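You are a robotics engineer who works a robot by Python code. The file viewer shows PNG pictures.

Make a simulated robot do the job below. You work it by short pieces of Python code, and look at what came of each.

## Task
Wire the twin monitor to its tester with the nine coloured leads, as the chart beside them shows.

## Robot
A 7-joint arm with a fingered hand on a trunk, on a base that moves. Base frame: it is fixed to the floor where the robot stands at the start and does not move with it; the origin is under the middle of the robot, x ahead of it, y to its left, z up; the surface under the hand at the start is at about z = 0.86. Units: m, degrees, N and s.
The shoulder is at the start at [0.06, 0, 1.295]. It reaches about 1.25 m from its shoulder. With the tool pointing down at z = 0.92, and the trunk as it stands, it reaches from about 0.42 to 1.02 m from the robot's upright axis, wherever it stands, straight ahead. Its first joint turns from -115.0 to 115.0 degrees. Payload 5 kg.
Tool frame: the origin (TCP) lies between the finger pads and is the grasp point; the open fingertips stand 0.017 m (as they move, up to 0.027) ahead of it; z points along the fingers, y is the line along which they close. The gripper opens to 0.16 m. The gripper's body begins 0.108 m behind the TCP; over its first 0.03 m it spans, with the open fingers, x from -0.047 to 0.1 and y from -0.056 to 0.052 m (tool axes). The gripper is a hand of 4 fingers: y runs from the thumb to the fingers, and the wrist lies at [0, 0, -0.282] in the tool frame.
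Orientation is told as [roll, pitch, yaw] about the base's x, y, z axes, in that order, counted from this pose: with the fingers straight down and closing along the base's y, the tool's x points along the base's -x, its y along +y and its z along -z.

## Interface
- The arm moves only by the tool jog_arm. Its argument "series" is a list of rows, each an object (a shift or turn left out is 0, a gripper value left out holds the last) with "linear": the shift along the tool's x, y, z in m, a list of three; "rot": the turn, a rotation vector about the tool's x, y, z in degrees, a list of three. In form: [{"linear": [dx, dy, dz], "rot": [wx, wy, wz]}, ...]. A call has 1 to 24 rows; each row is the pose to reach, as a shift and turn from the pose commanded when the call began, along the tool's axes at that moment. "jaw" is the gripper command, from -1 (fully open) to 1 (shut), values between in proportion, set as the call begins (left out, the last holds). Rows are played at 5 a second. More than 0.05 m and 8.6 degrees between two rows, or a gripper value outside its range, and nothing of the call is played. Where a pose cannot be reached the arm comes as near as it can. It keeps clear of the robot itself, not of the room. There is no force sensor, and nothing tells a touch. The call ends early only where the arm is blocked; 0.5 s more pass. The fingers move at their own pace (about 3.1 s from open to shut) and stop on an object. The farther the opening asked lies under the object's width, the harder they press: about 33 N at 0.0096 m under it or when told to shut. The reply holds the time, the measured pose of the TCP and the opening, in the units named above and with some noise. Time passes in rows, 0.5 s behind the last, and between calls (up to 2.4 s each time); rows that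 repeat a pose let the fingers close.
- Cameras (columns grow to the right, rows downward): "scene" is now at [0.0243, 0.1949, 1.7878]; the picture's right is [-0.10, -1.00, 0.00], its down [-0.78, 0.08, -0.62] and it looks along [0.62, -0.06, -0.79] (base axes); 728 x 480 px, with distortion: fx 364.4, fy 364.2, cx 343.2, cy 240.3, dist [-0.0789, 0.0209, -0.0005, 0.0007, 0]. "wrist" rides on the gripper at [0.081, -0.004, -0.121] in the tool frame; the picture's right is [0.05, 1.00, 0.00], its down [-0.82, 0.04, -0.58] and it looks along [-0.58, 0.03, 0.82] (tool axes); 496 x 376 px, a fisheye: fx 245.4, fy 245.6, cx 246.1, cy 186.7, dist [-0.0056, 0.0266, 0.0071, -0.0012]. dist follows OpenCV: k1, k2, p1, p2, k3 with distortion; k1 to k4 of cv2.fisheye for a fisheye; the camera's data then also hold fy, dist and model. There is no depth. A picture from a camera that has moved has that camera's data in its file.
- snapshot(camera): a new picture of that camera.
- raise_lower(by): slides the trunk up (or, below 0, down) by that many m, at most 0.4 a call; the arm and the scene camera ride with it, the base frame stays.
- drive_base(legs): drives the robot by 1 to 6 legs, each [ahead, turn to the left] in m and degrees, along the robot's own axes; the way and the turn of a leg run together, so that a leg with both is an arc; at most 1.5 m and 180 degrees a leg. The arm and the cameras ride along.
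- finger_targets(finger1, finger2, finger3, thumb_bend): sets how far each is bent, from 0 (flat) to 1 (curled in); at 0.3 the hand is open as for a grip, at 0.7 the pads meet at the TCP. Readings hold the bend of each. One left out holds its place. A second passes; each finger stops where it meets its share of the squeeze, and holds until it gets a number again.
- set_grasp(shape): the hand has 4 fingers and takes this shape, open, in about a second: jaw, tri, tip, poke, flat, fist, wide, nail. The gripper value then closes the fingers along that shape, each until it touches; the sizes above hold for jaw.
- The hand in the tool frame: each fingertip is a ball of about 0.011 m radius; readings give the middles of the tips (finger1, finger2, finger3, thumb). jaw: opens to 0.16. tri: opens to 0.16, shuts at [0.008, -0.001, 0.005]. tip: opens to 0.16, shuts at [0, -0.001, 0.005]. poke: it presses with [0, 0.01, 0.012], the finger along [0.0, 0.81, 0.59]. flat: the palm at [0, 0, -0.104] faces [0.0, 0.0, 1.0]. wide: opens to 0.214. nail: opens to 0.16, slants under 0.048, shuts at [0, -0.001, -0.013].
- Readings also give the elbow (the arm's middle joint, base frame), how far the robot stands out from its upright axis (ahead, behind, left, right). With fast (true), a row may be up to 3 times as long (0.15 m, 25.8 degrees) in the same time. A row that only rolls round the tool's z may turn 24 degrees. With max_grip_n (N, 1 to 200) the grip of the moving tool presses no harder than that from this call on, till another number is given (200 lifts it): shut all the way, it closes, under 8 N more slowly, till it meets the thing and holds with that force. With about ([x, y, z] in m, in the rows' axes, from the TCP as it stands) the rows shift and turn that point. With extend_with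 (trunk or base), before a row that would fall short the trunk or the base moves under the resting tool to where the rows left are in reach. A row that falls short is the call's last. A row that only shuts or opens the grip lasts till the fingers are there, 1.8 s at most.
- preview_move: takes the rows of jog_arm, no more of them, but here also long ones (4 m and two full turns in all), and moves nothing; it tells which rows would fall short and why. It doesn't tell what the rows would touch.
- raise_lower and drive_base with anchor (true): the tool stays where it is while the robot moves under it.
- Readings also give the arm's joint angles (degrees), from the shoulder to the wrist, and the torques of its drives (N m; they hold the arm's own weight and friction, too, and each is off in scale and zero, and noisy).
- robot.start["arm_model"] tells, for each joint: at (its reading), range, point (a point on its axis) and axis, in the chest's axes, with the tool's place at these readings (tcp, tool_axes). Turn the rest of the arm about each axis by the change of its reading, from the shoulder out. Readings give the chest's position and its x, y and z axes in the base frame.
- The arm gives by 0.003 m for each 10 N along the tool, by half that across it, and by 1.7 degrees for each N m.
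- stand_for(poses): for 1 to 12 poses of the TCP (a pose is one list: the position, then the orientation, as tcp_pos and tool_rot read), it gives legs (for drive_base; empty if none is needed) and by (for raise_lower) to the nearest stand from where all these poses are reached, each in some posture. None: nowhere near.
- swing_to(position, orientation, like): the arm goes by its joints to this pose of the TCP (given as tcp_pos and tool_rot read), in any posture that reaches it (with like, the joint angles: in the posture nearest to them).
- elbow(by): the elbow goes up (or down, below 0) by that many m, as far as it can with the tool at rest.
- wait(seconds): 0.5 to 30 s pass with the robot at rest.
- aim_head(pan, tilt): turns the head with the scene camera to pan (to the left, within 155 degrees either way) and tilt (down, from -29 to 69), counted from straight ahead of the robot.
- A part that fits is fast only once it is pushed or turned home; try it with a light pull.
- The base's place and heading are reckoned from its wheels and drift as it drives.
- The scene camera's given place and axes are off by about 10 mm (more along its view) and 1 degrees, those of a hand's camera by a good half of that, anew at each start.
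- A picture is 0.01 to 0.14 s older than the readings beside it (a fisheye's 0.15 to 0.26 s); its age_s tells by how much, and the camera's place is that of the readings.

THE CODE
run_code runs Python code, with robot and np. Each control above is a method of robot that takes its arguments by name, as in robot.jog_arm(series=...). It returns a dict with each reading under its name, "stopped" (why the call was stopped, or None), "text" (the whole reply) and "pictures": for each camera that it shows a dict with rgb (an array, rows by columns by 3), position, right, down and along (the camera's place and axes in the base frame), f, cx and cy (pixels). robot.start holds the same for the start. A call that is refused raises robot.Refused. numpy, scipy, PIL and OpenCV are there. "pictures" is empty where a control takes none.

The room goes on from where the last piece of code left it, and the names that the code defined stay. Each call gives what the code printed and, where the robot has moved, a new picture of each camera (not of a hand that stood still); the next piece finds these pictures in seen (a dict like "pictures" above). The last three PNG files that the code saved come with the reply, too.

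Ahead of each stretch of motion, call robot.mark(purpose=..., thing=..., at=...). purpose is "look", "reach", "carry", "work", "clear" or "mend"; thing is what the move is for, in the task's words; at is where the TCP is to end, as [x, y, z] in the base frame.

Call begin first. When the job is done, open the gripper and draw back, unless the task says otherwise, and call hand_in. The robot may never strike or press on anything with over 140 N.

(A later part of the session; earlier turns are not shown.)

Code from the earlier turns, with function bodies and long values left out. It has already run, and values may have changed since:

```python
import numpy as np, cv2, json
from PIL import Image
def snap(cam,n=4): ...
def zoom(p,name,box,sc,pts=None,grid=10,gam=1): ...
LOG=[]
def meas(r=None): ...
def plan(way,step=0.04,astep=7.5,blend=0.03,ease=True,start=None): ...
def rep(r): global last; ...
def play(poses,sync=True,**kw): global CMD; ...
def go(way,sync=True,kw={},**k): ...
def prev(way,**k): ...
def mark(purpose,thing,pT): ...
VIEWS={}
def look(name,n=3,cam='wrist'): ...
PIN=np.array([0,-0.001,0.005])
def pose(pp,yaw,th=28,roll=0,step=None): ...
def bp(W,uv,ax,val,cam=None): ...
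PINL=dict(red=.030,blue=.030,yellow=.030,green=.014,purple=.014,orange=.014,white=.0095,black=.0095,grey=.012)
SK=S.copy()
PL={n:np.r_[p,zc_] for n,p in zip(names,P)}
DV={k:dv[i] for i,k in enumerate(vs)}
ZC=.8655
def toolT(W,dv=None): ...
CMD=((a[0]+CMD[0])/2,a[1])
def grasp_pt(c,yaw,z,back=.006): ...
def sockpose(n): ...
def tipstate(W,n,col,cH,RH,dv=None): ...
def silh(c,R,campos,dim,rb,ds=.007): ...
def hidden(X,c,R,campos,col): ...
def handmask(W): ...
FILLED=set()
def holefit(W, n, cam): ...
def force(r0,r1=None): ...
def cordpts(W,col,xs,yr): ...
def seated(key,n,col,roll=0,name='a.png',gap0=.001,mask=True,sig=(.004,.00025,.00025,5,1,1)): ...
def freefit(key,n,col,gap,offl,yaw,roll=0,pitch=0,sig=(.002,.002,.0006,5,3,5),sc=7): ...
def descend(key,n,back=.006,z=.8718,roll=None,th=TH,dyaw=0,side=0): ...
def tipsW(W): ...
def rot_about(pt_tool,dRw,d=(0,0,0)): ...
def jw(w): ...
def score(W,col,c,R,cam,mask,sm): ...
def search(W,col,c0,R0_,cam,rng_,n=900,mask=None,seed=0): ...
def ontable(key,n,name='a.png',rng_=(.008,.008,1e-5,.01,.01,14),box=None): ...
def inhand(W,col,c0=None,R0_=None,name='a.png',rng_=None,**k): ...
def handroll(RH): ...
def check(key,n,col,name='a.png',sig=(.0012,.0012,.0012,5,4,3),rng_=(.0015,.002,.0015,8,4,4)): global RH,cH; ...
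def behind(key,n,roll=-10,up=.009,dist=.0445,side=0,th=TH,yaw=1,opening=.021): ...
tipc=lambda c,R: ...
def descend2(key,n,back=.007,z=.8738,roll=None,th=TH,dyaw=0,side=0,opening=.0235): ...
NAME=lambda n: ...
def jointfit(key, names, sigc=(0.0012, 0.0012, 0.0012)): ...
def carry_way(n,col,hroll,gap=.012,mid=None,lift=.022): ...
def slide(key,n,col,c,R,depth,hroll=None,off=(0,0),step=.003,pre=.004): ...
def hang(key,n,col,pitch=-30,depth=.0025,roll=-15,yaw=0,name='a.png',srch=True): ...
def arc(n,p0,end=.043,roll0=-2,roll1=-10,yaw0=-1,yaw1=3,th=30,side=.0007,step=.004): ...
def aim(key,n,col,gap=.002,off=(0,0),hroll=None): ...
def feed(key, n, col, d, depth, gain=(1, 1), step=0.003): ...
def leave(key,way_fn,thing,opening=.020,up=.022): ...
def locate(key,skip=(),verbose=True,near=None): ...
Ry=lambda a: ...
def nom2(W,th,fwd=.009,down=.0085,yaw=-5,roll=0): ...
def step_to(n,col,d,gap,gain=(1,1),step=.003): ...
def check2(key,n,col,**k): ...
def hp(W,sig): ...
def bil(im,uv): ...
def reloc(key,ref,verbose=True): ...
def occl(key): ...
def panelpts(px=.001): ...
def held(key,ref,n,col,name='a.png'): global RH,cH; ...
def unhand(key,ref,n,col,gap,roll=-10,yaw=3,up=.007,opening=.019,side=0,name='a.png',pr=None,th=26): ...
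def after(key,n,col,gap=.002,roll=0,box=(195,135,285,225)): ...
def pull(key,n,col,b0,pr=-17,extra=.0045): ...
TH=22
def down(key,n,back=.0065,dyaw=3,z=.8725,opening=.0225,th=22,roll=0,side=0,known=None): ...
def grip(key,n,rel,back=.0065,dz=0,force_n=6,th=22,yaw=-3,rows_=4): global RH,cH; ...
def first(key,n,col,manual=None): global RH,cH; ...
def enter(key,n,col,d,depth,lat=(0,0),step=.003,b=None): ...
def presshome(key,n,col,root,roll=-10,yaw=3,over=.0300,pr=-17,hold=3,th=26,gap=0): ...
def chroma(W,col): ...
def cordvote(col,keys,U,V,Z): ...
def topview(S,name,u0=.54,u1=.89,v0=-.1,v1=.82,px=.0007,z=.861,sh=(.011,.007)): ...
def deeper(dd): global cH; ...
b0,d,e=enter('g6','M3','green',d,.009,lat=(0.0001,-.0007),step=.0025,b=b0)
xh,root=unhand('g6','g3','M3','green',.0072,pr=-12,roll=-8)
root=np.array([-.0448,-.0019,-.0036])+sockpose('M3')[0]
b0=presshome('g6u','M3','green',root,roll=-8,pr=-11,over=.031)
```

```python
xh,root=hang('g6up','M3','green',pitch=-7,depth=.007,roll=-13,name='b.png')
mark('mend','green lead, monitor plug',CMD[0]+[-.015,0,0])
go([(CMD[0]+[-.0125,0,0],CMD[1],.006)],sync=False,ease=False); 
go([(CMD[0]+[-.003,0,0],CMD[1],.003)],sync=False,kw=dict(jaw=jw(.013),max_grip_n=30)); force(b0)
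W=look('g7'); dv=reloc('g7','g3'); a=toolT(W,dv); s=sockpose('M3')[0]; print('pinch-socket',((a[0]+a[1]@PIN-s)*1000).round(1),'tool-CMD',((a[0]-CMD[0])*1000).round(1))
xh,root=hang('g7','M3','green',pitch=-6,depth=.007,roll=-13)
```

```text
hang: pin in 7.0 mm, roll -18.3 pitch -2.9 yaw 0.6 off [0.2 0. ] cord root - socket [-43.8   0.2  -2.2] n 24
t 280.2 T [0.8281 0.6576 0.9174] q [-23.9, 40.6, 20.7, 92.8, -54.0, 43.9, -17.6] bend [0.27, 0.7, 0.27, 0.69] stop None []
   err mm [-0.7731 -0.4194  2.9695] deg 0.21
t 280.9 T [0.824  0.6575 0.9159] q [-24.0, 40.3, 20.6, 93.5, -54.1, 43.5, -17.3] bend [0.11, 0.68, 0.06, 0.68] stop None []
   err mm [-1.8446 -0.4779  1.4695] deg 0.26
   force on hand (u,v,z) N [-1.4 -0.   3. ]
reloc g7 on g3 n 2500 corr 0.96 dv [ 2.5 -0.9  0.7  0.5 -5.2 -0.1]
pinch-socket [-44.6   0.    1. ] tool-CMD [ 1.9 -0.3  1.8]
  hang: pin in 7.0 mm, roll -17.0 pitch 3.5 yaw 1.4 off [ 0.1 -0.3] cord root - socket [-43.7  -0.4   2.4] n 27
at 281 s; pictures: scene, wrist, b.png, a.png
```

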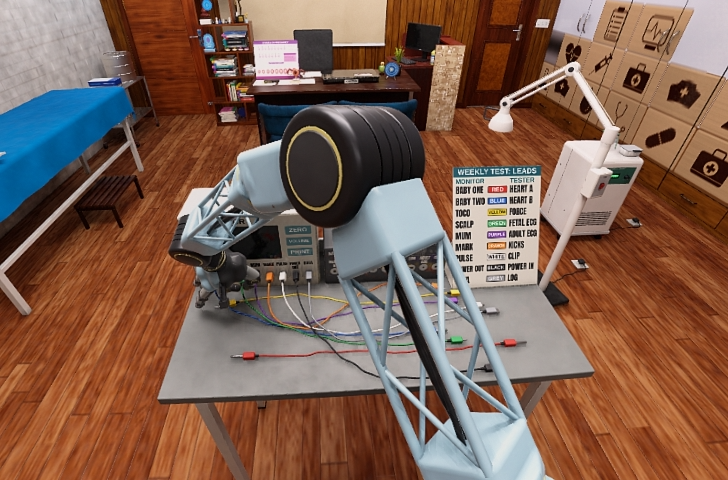

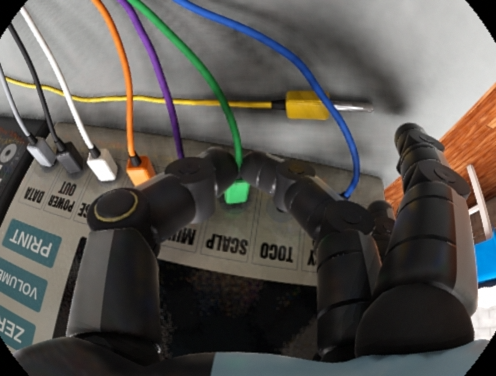

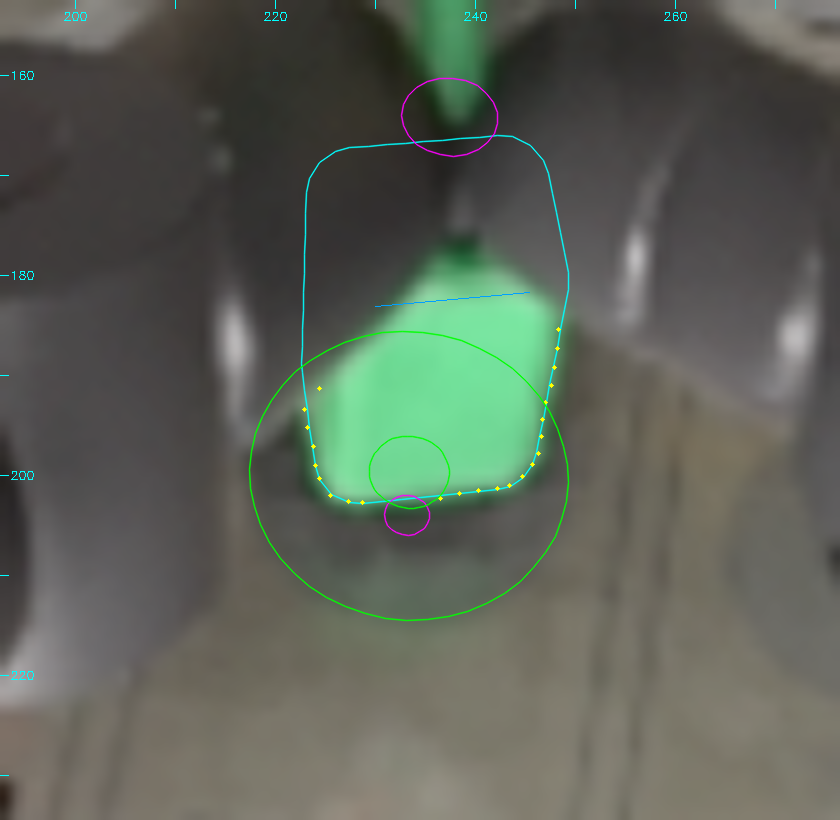

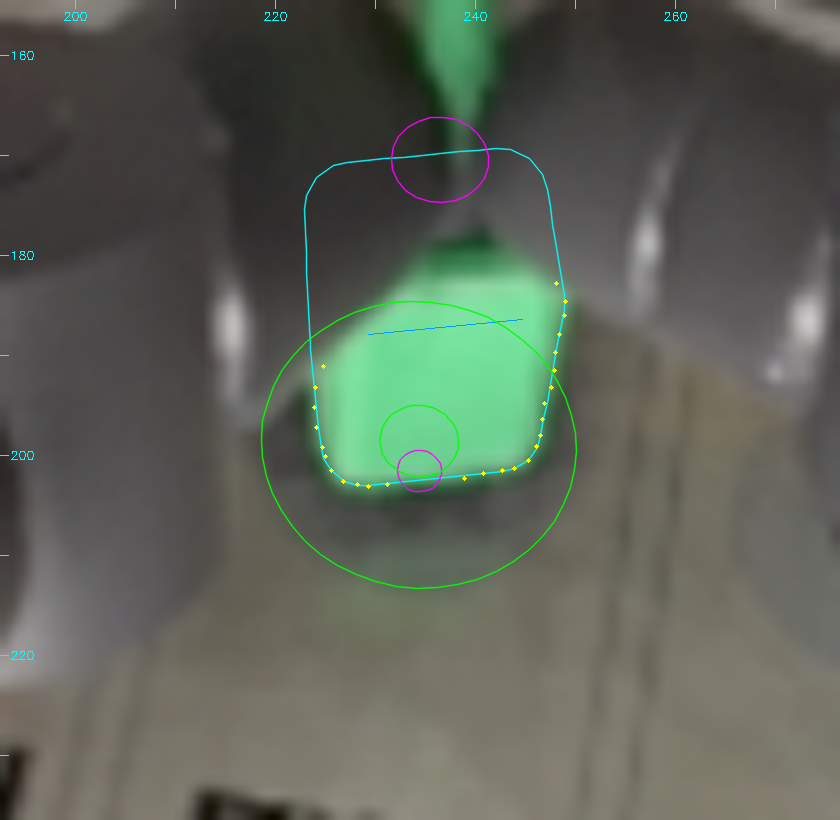

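```python
play([(CMD[0]+[-.0015,0,0],CMD[1])],sync=False); force(b0)
W=look('g8'); dv=reloc('g8','g3'); a=toolT(W,dv); print('pinch-socket',((a[0]+a[1]@PIN-s)*1000).round(1),'tool-CMD',((a[0]-CMD[0])*1000).round(1),last['fingertips'])
xh,root=hang('g8','M3','green',pitch=-3,depth=.007,roll=-16)
```

```text
t 281.6 T [0.823  0.6586 0.9153] q [-24.0, 40.2, 20.6, 93.8, -54.2, 43.4, -17.2] bend [0.02, 0.66, 0.01, 0.66] stop None []
   err mm [-1.3083  0.6136  0.8695] deg 0.38
   force on hand (u,v,z) N [-1.1  0.5  2.2]
reloc g8 on g3 n 2500 corr 0.97 dv [-0.8  0.1  0.2 -0.1 -2.9 -1. ]
pinch-socket [-48.2   0.3  -0.5] tool-CMD [-0.1 -0.1  0.4] [[0.0299, 0.1242, -0.0151], [-0.0004, 0.0184, 0.0066], [-0.0299, 0.1239, -0.0137], [-0.0012, -0.0205, 0.0035]]
  hang: pin in 8.4 mm, roll -21.1 pitch -1.4 yaw 0.6 off [0.1 0.5] cord root - socket [-42.4   0.1  -0.5] n 44
at 282 s; pictures: scene, wrist, a.png
```

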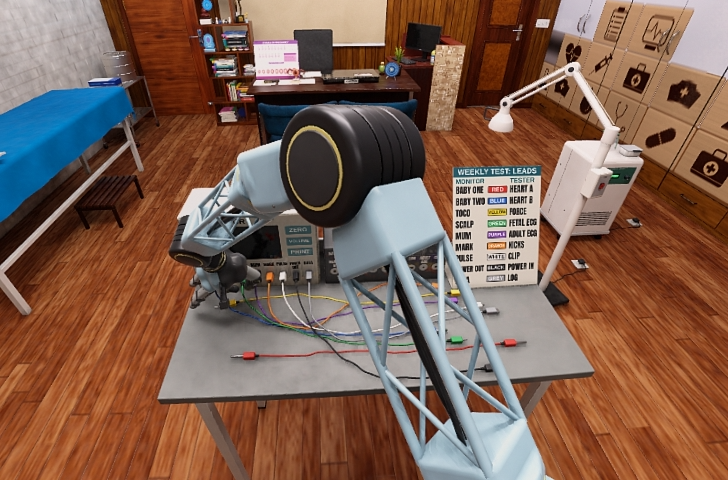

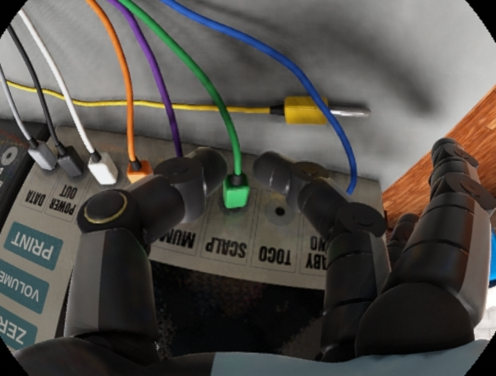

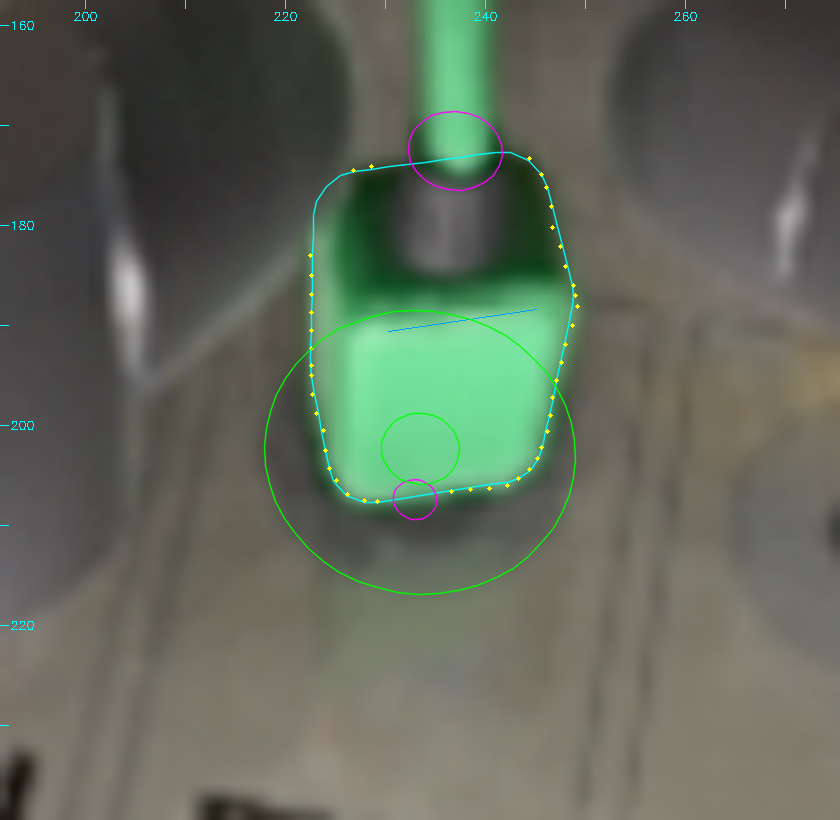

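```python
def push(key,n,col,root,roll=-10,yaw=3,over=.031,pr=-17,th=26,gap=0,opening=.0055,dz=-.0008,dy=.0002,tag='p'):
    s,Rs_=sockpose(n); a=toolT(VIEWS[key],DV[key]); dfl=(a[0]-CMD[0])*.7; nm=col+' lead, '+('monitor' if n[0]=='M' else 'tester')+' plug'; b0=last
    pin=a[0]+a[1]@PIN; q=root+[-.0025,.0005,-.0005]-dfl*[.5,1,1]; q[0]=min(q[0],root[0]-.002)
    d=s+[-over,dy,dz]-dfl*[0,1,1]; mid=np.r_[root[0]+.002,(d[1:]*.7+q[1:]*.3)]
    if pin[2]-q[2]>.003: # go down first, still open
        w=pose(q,yaw,th,roll,step=.005); mark('reach',nm,w[0]); play(plan([w],ease=False),sync=False,jaw=jw(.011),max_grip_n=7)
    mark('work',nm,pose(d,yaw,th,roll)[0]); w0=pose(q,yaw,th,roll)
    play([w0,w0]+plan([pose(mid,yaw,th,roll,step=.003),pose(d,yaw,th,roll,step=.003)],start=w0),sync=False,jaw=jw(opening),max_grip_n=7); force(b0)
    im=after(key+tag,n,col,gap=gap,roll=pr); Image.fromarray(im).save('a.png'); return b0
b0=push('g8','M3','green',root,roll=-9,pr=-20)
```

```text
t 283.9 T [0.8357 0.6571 0.9158] q [-24.2, 41.5, 20.3, 91.5, -53.9, 44.9, -18.4] bend [0.23, 0.71, 0.23, 0.68] stop None []
   err mm [-5.629  -0.8341  1.6347] deg 0.4
   force on hand (u,v,z) N [-9.9 -1.6 -0.2]
   tool-CMD [-5.9 -0.1 -0.1] pinch-socket [-36.9   0.1  -1.2] tips 25.4
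   g8p front face (in,left,up) [ 0.4 -0.1  0.2] rpy [-20.7  -0.4  -0.5]
at 284 s; pictures: scene, wrist, a.png
```

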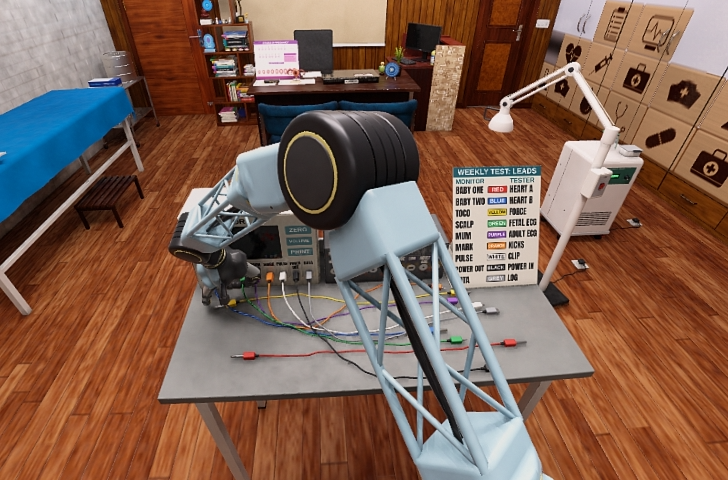

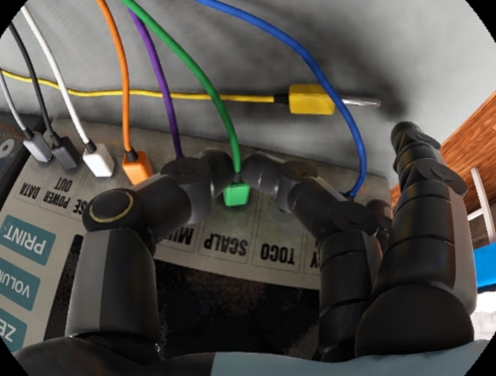

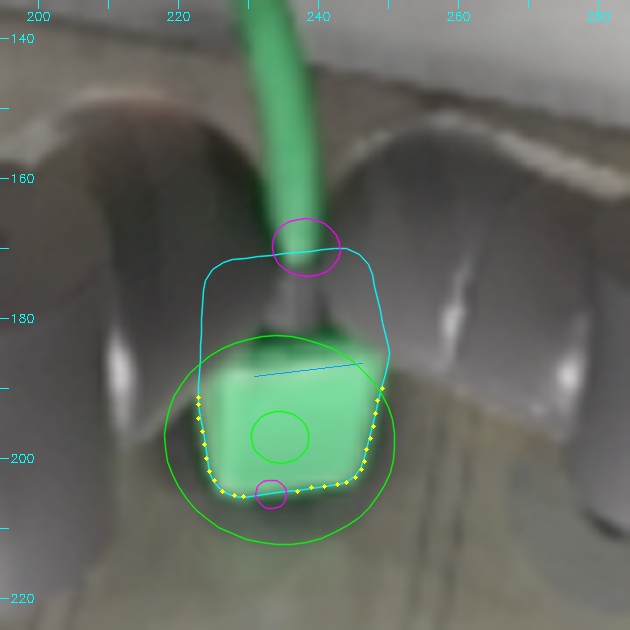

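```python
def pull(key,n,col,b0,pr=-17,extra=.0045):
    a=toolT(VIEWS[key],DV[key]); d=np.array([a[0][0]-CMD[0][0]-extra,0,0])
    mark('work',col+' lead, '+('monitor' if n[0]=='M' else 'tester')+' plug',CMD[0]+d)
    play([(CMD[0]+d*f,CMD[1]) for f in(.3,.65,1,1)],sync=False,jaw=jw(.0015),max_grip_n=7); F=force(b0)
    im=after(key+'q',n,col,gap=0,roll=pr); Image.fromarray(im).save('a.png'); return F
pull('g8p','M3','green',b0,pr=-20)
S=snap('scene',4); topview(S,'b.png')
```

```text
t 285.0 T [0.8303 0.6573 0.9147] q [-24.6, 41.0, 20.0, 92.4, -54.3, 44.4, -17.4] bend [0.27, 0.7, 0.27, 0.68] stop None []
   err mm [-0.6628 -0.6441  0.5347] deg 0.42
   force on hand (u,v,z) N [ 5.4  0.4 -2.1]
   tool-CMD [ 1.2 -0.4  0.1] pinch-socket [-40.2  -0.2  -0.9] tips 25.4
   g8pq front face (in,left,up) [ 0.6 -0.1  0.1] rpy [-20.2  -0.2  -0.1]
at 285 s; pictures: scene, wrist, a.png, b.png
```

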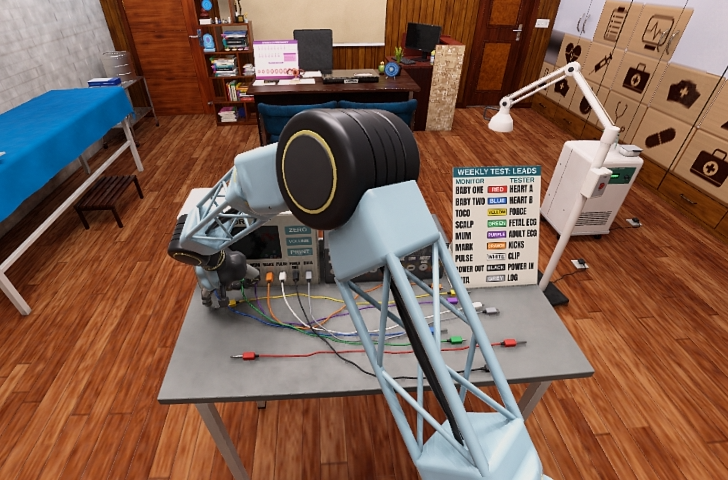

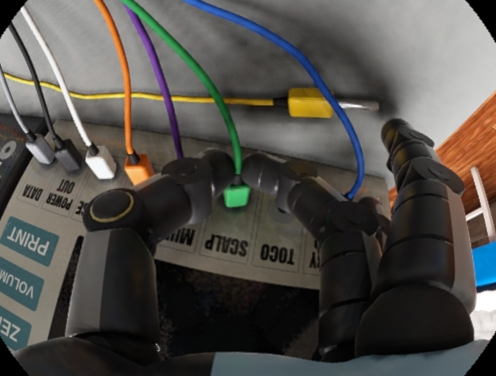

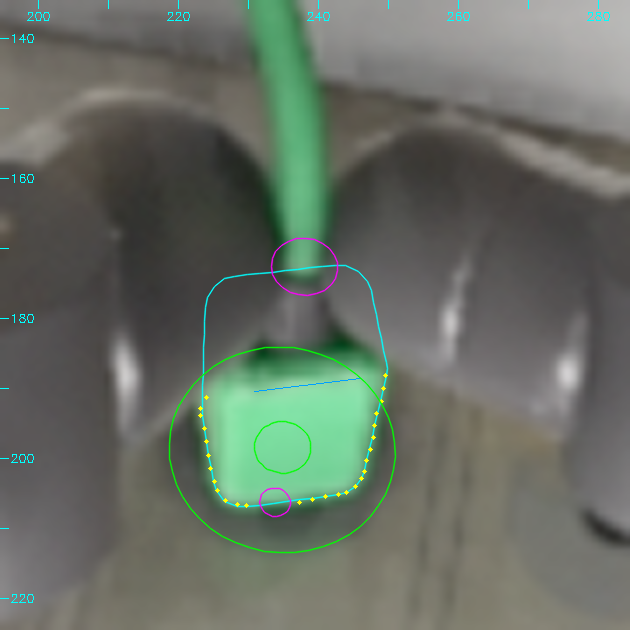

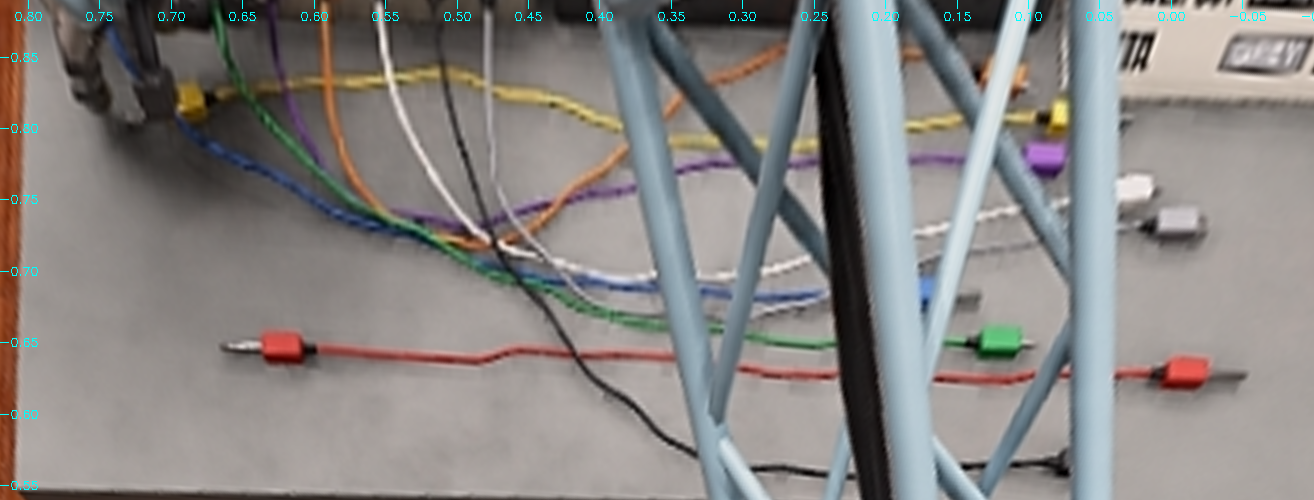

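```python
FILLED.add('M3')
S=snap('scene',4); zoom(S,'a.png',(400,270,540,385),8)
def scn(uv,z=ZC): return bp(S,np.array([uv],float),2,z)[0]
print('red',scn((509,342.5)),PL['redR']); print('black',scn((489,367.5)),PL['blackR'])
g=grasp_pt(np.array([.564,.060,ZC]),-90,.8738+.018,.009)
pin=CMD[0]+CMD[1]@PIN
way=[pose(pin+[-.003,0,.025],3,26,-8,step=.012),pose([.76,.56,.975],-15,22,0,step=.045),pose([.62,.17,.96],-72,20,0,step=.045),pose(g+[0,.004,.02],-83,20,0,step=.03),pose(g,-83,20,0,step=.015)]
prev(way)
```

```text
red [ 0.5994 -0.0013  0.8649] [ 0.6263 -0.0111  0.8649]
black [0.5399 0.0729 0.8649] [0.5632 0.0638 0.8649]
22 rows
every row is in reach
fingertips at the last pose, as now bent (base frame): [[0.636, -0.181, 0.885], [0.546, -0.181, 0.894], [0.618, -0.235, 0.904], [0.523, -0.172, 0.896]]
at 285 s; pictures: scene, wrist, a.png
```

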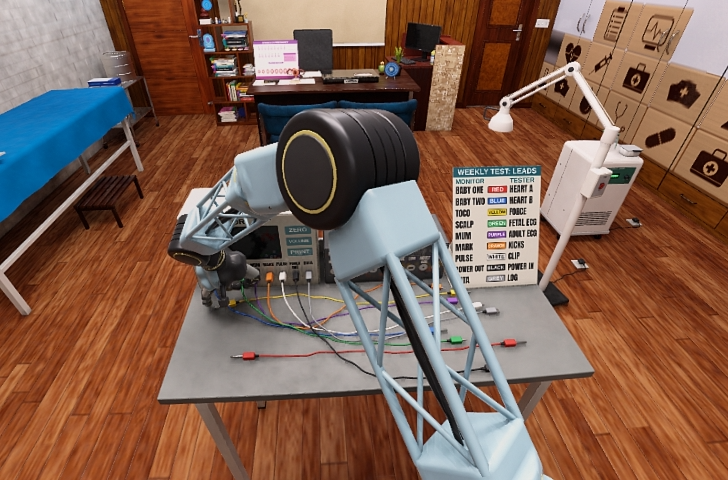

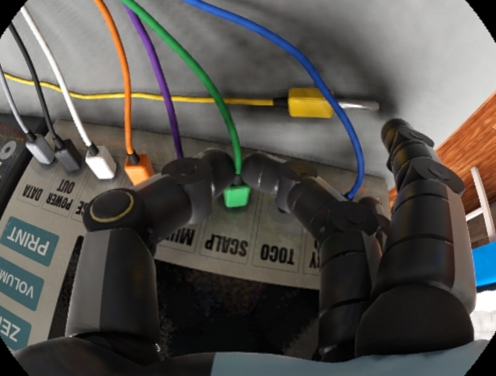

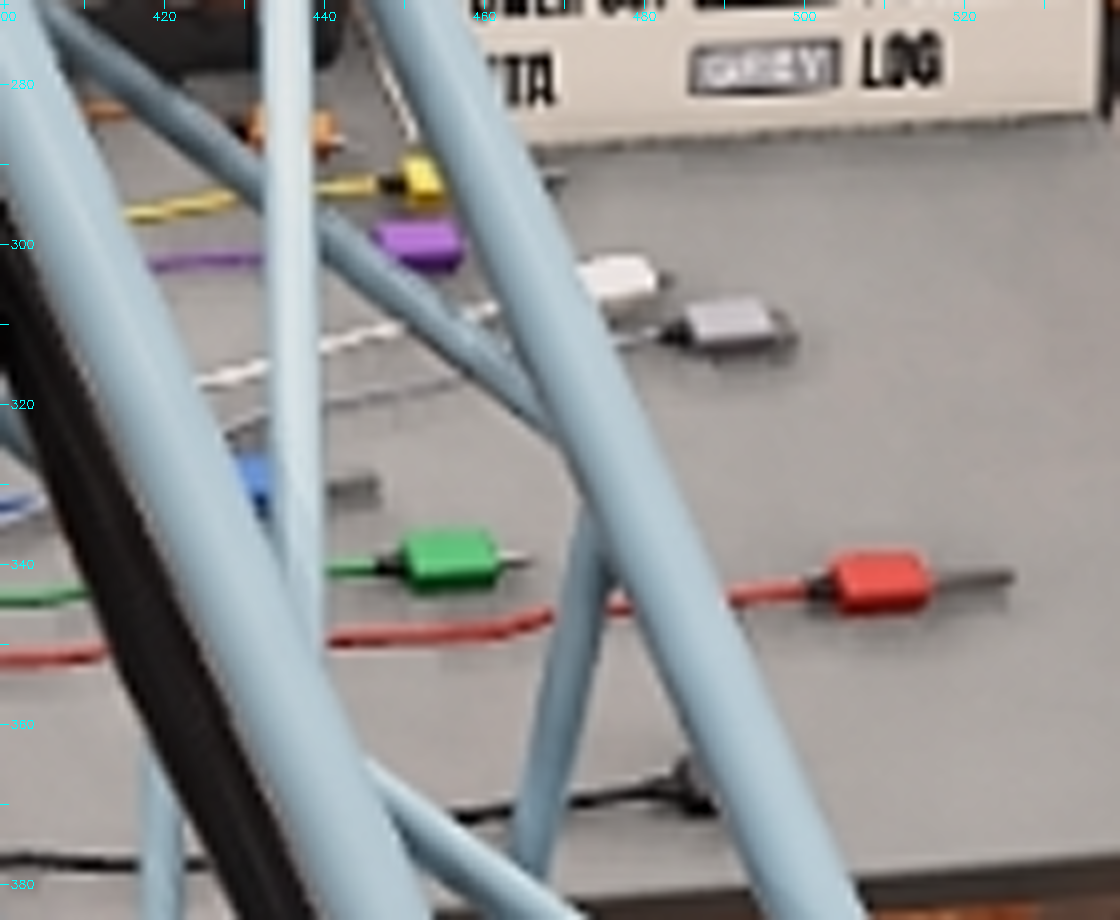

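```python
S=snap('scene',4); topview(S,'a.png'); Image.fromarray(np.clip(S['rgb'],0,255).astype(np.uint8)).resize((1456,960),Image.LANCZOS).save('b.png')
```

```text
at 285 s; pictures: a.png, b.png
```

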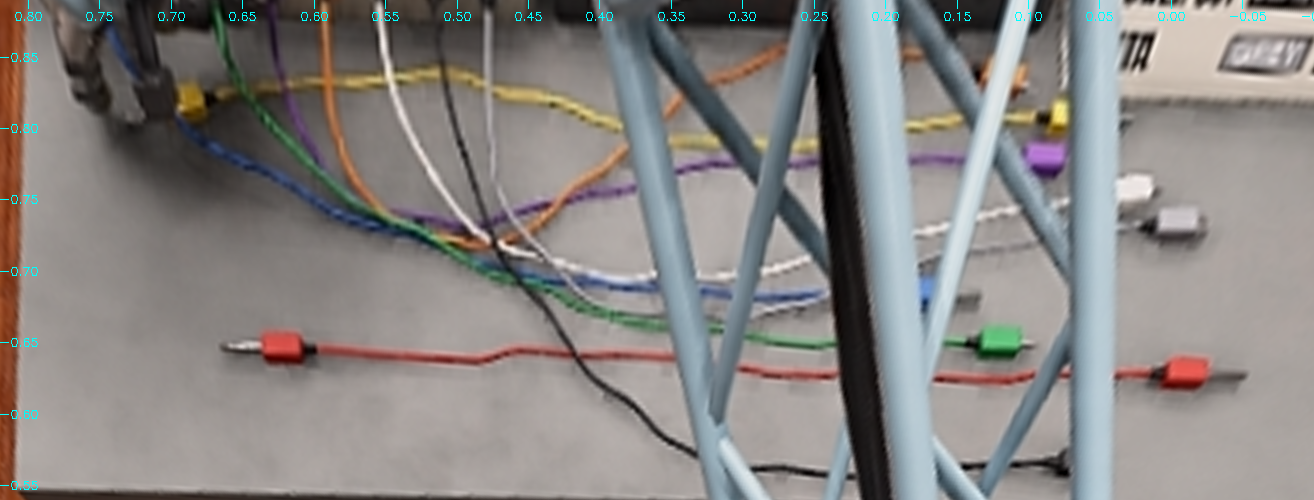

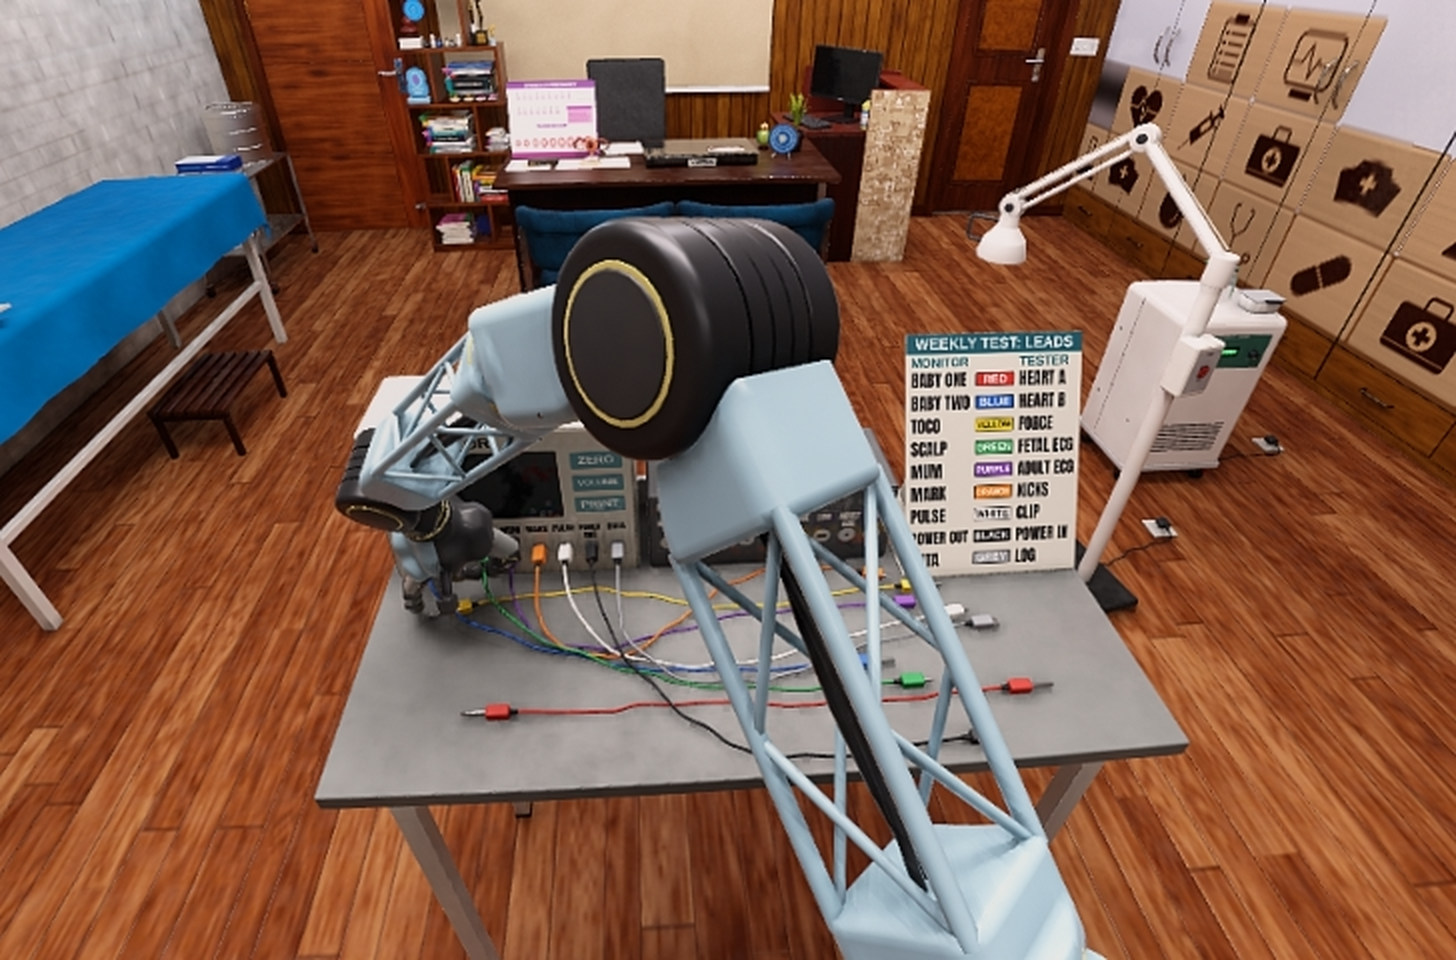

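```python
print(PIN,TH,CMD[0],last['joint angles'],last['bend'])
print(SK, PINL)
gp=grasp_pt(PL['blackR'],-89,.8725+.018,back=.009)
WAY=[pose([.76,.56,.975],-15,22,0), pose([.62,.17,.96],-72,20,0), pose(gp,-83,20,0,step=.025)]
print(gp)
prev([(CMD[0]+[-.003,0,.022],CMD[1],.012)]+WAY)
```

```text
[ 0.    -0.001  0.005] 22 [0.831  0.6579 0.9142] [-24.6, 41.0, 20.0, 92.4, -54.3, 44.4, -17.4] [0.27, 0.7, 0.27, 0.68]
[ 0.8742  0.6201 -0.0109  0.8704  0.2602 -0.0093  0.911   0.036 ] {'red': 0.03, 'blue': 0.03, 'yellow': 0.03, 'green': 0.014, 'purple': 0.014, 'orange': 0.014, 'white': 0.0095, 'black': 0.0095, 'grey': 0.009}
[0.5631 0.0728 0.8905]
23 rows
every row is in reach
fingertips at the last pose, as now bent (base frame): [[0.637, -0.178, 0.883], [0.547, -0.177, 0.893], [0.618, -0.231, 0.903], [0.523, -0.169, 0.895]]
at 285 s; pictures: scene, wrist
```

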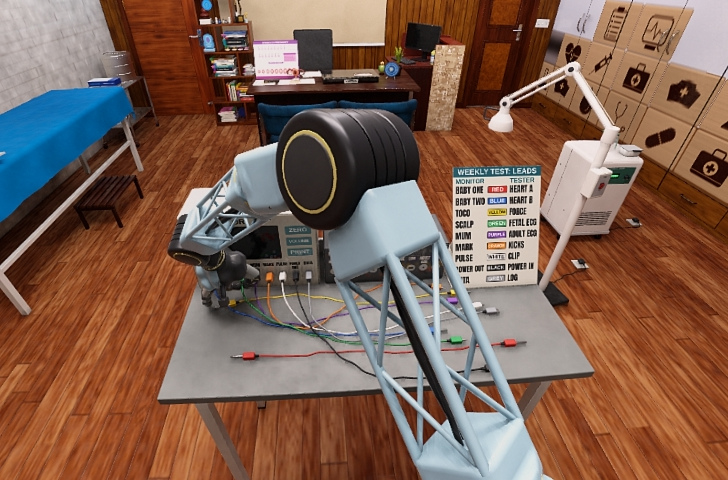

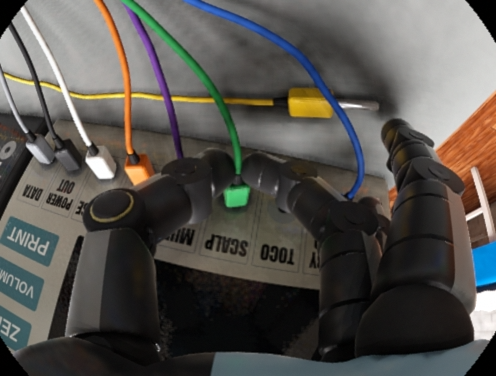

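```python
r=leave('g8pq',WAY,'black lead, tester plug',opening=.0225)
look('k1'); c,R=ontable('k1','blackR',rng_=(.012,.012,1e-5,.01,.01,14))
```

```text
24 rows
t 291.0 T [0.5619 0.0762 0.898 ] q [4.6, 14.8, -5.5, 138.5, -42.1, 27.5, 21.3] bend [0.01, 0.64, 0.02, 0.64] stop None []
   err mm [-1.9343  1.6158  2.8015] deg 0.36
fit black n 53 res 0.12 d mm [ 0.4 -0.1 -0.2] deg [ 1.1 -0.9 -1.6] tip sd [0.5 0.1 0.4]
   blackR [0.5644 0.0597 0.8647] -90.2 pinch [0.5614 0.0736 0.8925] tool-CMD [-1.6  0.8  2. ] 0.31
at 291 s; pictures: scene, wrist, a.png
```

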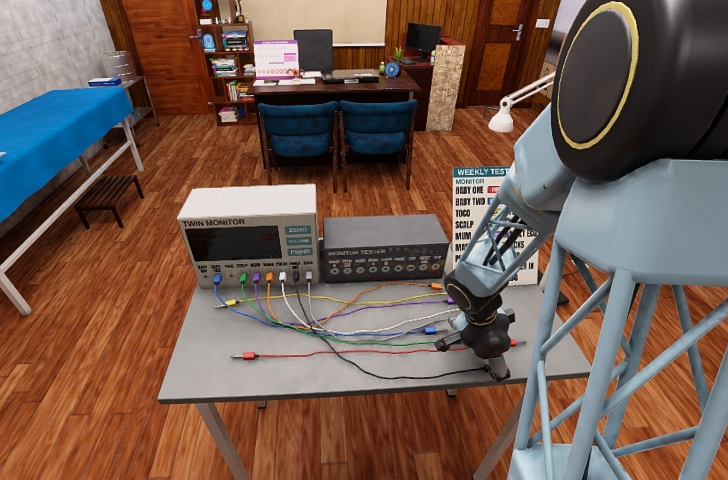

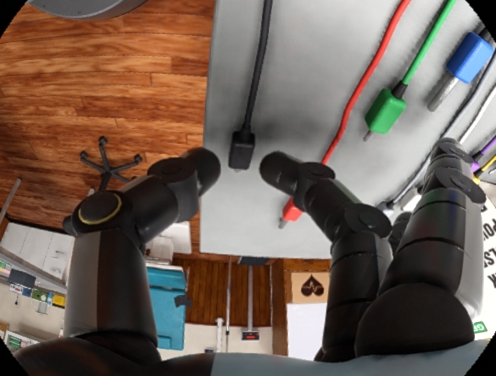

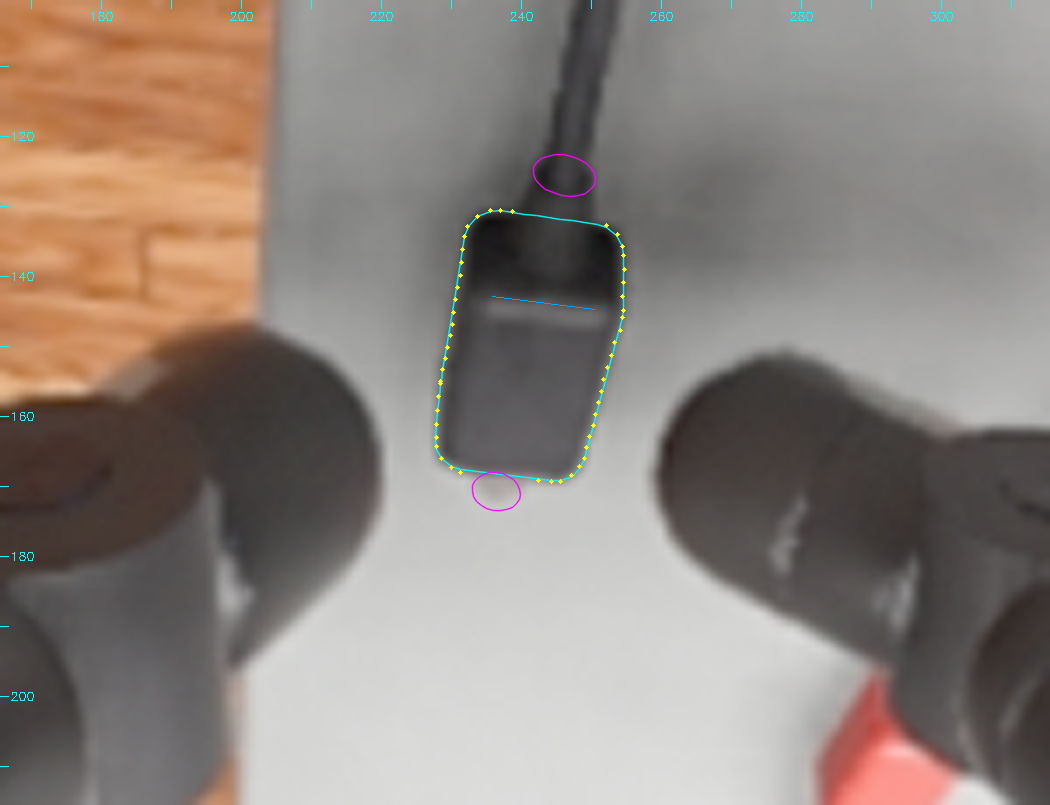

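```python
S=snap('scene',6); topview(S,'a.png'); zoom(S,'b.png',(310,225,470,300),8,grid=0,gam=.7)
print(last['fingertips'])
a=toolT(VIEWS['k1'],DV['k1']); print([(a[0]+a[1]@np.array(t)).round(4) for t in last['fingertips']])
```

```text
[[0.0304, 0.1243, -0.0156], [-0.0006, 0.0217, 0.0065], [-0.03, 0.124, -0.0129], [-0.0002, -0.0239, 0.0044]]
[array([0.6815, 0.1241, 0.9007]), array([0.5841, 0.0753, 0.8912]), array([0.6883, 0.0668, 0.9189]), array([0.5387, 0.0708, 0.8932])]
at 291 s; pictures: a.png, b.png
```

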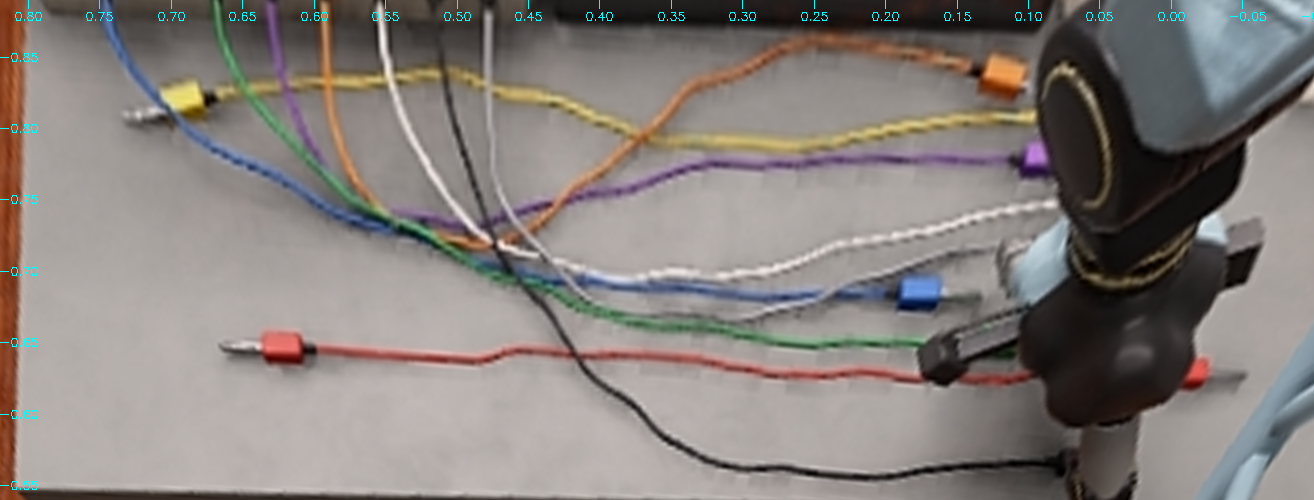

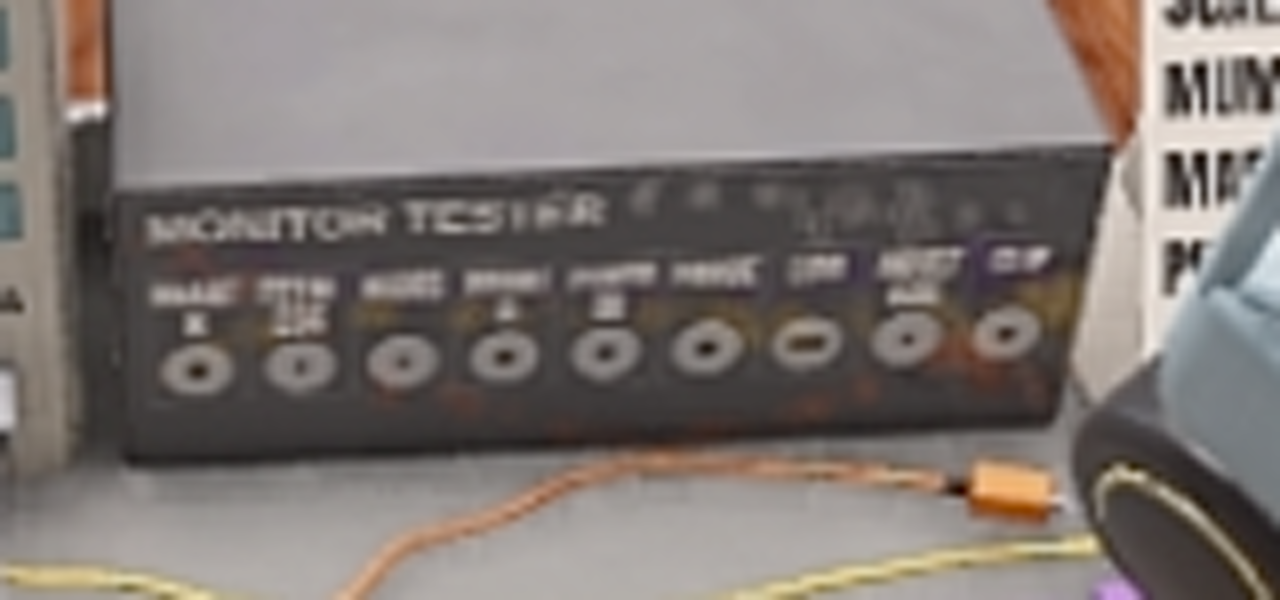

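```python
for L in LOG[-110:]:
    p,R=meas(L); pin=p+R@PIN
    if pin[2]<.878:
        T=np.array(L['fingertips']); print(L['time_s'],pin.round(4),L['bend'],'f1',T[0],(p+R@T[0]).round(4),'tips',round((T[1,1]-T[3,1])*1000,1))
ontable('k1','greenR',name=None)
```

```text
87.6 [0.5775 0.6882 0.8768] [0.0, 0.66, 1.0, 0.65] f1 [ 0.0292  0.1243 -0.0153] [0.4511 0.6569 0.8819] tips 41.4
88.5 [0.5767 0.6889 0.8774] [0.0, 0.67, 1.0, 0.66] f1 [ 0.0292  0.1243 -0.0153] [0.4504 0.6576 0.8833] tips 41.9
89.2 [0.5766 0.6895 0.8762] [0.0, 0.67, 1.0, 0.67] f1 [ 0.0292  0.1243 -0.0153] [0.4502 0.6581 0.8747] tips 40.7
90.3 [0.5785 0.6908 0.8767] [0.0, 0.7, 1.0, 0.62] f1 [ 0.0292  0.1243 -0.0153] [0.4521 0.6595 0.8755] tips 44.5
103.6 [0.586  0.6887 0.8748] [0.02, 0.64, 0.01, 0.64] f1 [ 0.03    0.1229 -0.013 ] [0.4611 0.6575 0.8737] tips 47.9
105.1 [0.5854 0.6888 0.8748] [0.15, 0.67, 0.14, 0.68] f1 [ 0.0298  0.1068 -0.0011] [0.4769 0.6634 0.8634] tips 33.8
133.3 [0.7463 0.7598 0.8757] [0.02, 0.64, 0.01, 0.64] f1 [ 0.0297  0.1235 -0.0149] [0.6269 0.7097 0.8758] tips 47.7
133.9 [0.7443 0.7634 0.8751] [0.04, 0.68, 0.04, 0.65] f1 [ 0.0302  0.1226 -0.0131] [0.6257 0.7138 0.8734] tips 36.2
134.6 [0.7435 0.7645 0.8766] [0.11, 0.68, 0.16, 0.66] f1 [ 0.0302  0.1136 -0.0058] [0.6335 0.7197 0.8693] tips 34.4
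135.3 [0.7437 0.7642 0.8767] [0.13, 0.68, 0.26, 0.66] f1 [ 0.0303  0.1109 -0.004 ] [0.6361 0.7208 0.8687] tips 34.7
136.8 [0.7443 0.7622 0.8774] [0.12, 0.65, 0.26, 0.64] f1 [ 0.0303  0.1109 -0.004 ] [0.6368 0.7186 0.8694] tips 45.0
137.7 [0.7461 0.7613 0.8744] [0.03, 0.65, 0.02, 0.65] f1 [ 0.0295  0.1223 -0.0128] [0.633  0.7015 0.8794] tips 43.3
138.4 [0.7456 0.7608 0.8763] [0.03, 0.67, 0.02, 0.67] f1 [ 0.0303  0.1211 -0.0117] [0.6337 0.701  0.8796] tips 36.3
160.3 [0.8378 0.7496 0.8747] [0.05, 0.62, 0.02, 0.62] f1 [ 0.0295  0.1186 -0.0104] [0.7523 0.8396 0.8731] tips 54.6
161.4 [0.8383 0.7495 0.8748] [0.11, 0.63, 0.12, 0.62] f1 [ 0.0298  0.1129 -0.0055] [0.7574 0.8355 0.8687] tips 51.0
165.3 [0.741  0.7642 0.875 ] [0.09, 0.63, 0.14, 0.62] f1 [ 0.0298  0.1158 -0.0058] [0.6513 0.8452 0.8691] tips 52.3
169.4 [0.74   0.7567 0.8762] [0.01, 0.64, 0.01, 0.64] f1 [ 0.0294  0.1242 -0.0147] [0.6259 0.6946 0.8827] tips 46.4
170.7 [0.7392 0.7578 0.8751] [0.1, 0.68, 0.1, 0.66] f1 [ 0.0303  0.1126 -0.0049] [0.6351 0.7024 0.8716] tips 33.7
191.9 [0.7621 0.7188 0.8769] [0.01, 0.64, 0.02, 0.63] f1 [ 0.0295  0.1245 -0.0148] [0.6414 0.6706 0.8873] tips 47.3
194.0 [0.7516 0.7161 0.877 ] [0.01, 0.64, 0.02, 0.64] f1 [ 0.0295  0.1245 -0.0148] [0.6344 0.6599 0.8877] tips 45.3
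195.3 [0.7556 0.7164 0.8773] [0.13, 0.68, 0.13, 0.66] f1 [ 0.0309  0.111  -0.0035] [0.6533 0.6606 0.8758] tips 35.8
205.3 [0.8365 0.6424 0.8757] [0.01, 0.64, 0.01, 0.63] f1 [ 0.0298  0.1234 -0.0135] [0.7955 0.7647 0.8828] tips 48.0
206.8 [0.8401 0.642  0.8761] [0.12, 0.68, 0.13, 0.66] f1 [ 0.0295  0.1115 -0.0054] [0.8047 0.7533 0.8764] tips 35.6
209.2 [0.777  0.6404 0.8777] [0.02, 0.69, 0.01, 0.69] f1 [ 0.0293  0.1244 -0.0149] [0.7551 0.7684 0.8875] tips 28.6
212.6 [0.8402 0.643  0.8756] [0.02, 0.64, 0.01, 0.65] f1 [ 0.0306  0.1227 -0.0135] [0.7945 0.7634 0.8764] tips 45.8
214.1 [0.8414 0.6418 0.8753] [0.11, 0.67, 0.16, 0.66] f1 [ 0.03    0.1115 -0.004 ] [0.8018 0.7514 0.8687] tips 35.7
217.3 [0.7781 0.6385 0.877 ] [0.14, 0.67, 0.22, 0.67] f1 [ 0.0299  0.1081 -0.0017] [0.7564 0.7495 0.8699] tips 35.7
219.6 [0.7763 0.6402 0.8748] [0.01, 0.64, 0.01, 0.64] f1 [ 0.0297  0.1245 -0.0155] [0.7134 0.7542 0.8846] tips 47.7
221.1 [0.7801 0.6451 0.8761] [0.02, 0.64, 0.01, 0.65] f1 [ 0.0298  0.1239 -0.015 ] [0.7098 0.7539 0.8859] tips 44.4
222.3 [0.7833 0.6441 0.8762] [0.11, 0.67, 0.11, 0.67] f1 [ 0.0301  0.1145 -0.0057] [0.7185 0.745  0.8769] tips 35.6
240.1 [0.693  0.722  0.8747] [0.02, 0.64, 0.01, 0.64] f1 [ 0.0299  0.1237 -0.0146] [0.5725 0.6743 0.8817] tips 46.7
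242.4 [0.6929 0.7221 0.8762] [0.19, 0.68, 0.27, 0.66] f1 [0.0303 0.105  0.0013] [0.5901 0.6826 0.869 ] tips 34.4
265.2 [0.6612 0.7507 0.8751] [0.01, 0.64, 0.02, 0.64] f1 [ 0.0308  0.1251 -0.0149] [0.5406 0.6994 0.8831] tips 44.2
266.3 [0.6614 0.7502 0.875 ] [0.07, 0.68, 0.09, 0.66] f1 [ 0.0303  0.1174 -0.009 ] [0.548  0.7024 0.877 ] tips 34.9
fit green n 61 res 0.07 d mm [-1.3 -0.8  1.3] deg [ 0.1 -0.5 -0.6] tip sd [0.2 0.4 0.4]
   greenR [0.6489 0.1178 0.8661] -91.9 pinch [0.5614 0.0736 0.8925] tool-CMD [-1.6  0.8  2. ] 0.31
at 291 s; pictures: none, as the robot has not moved
```

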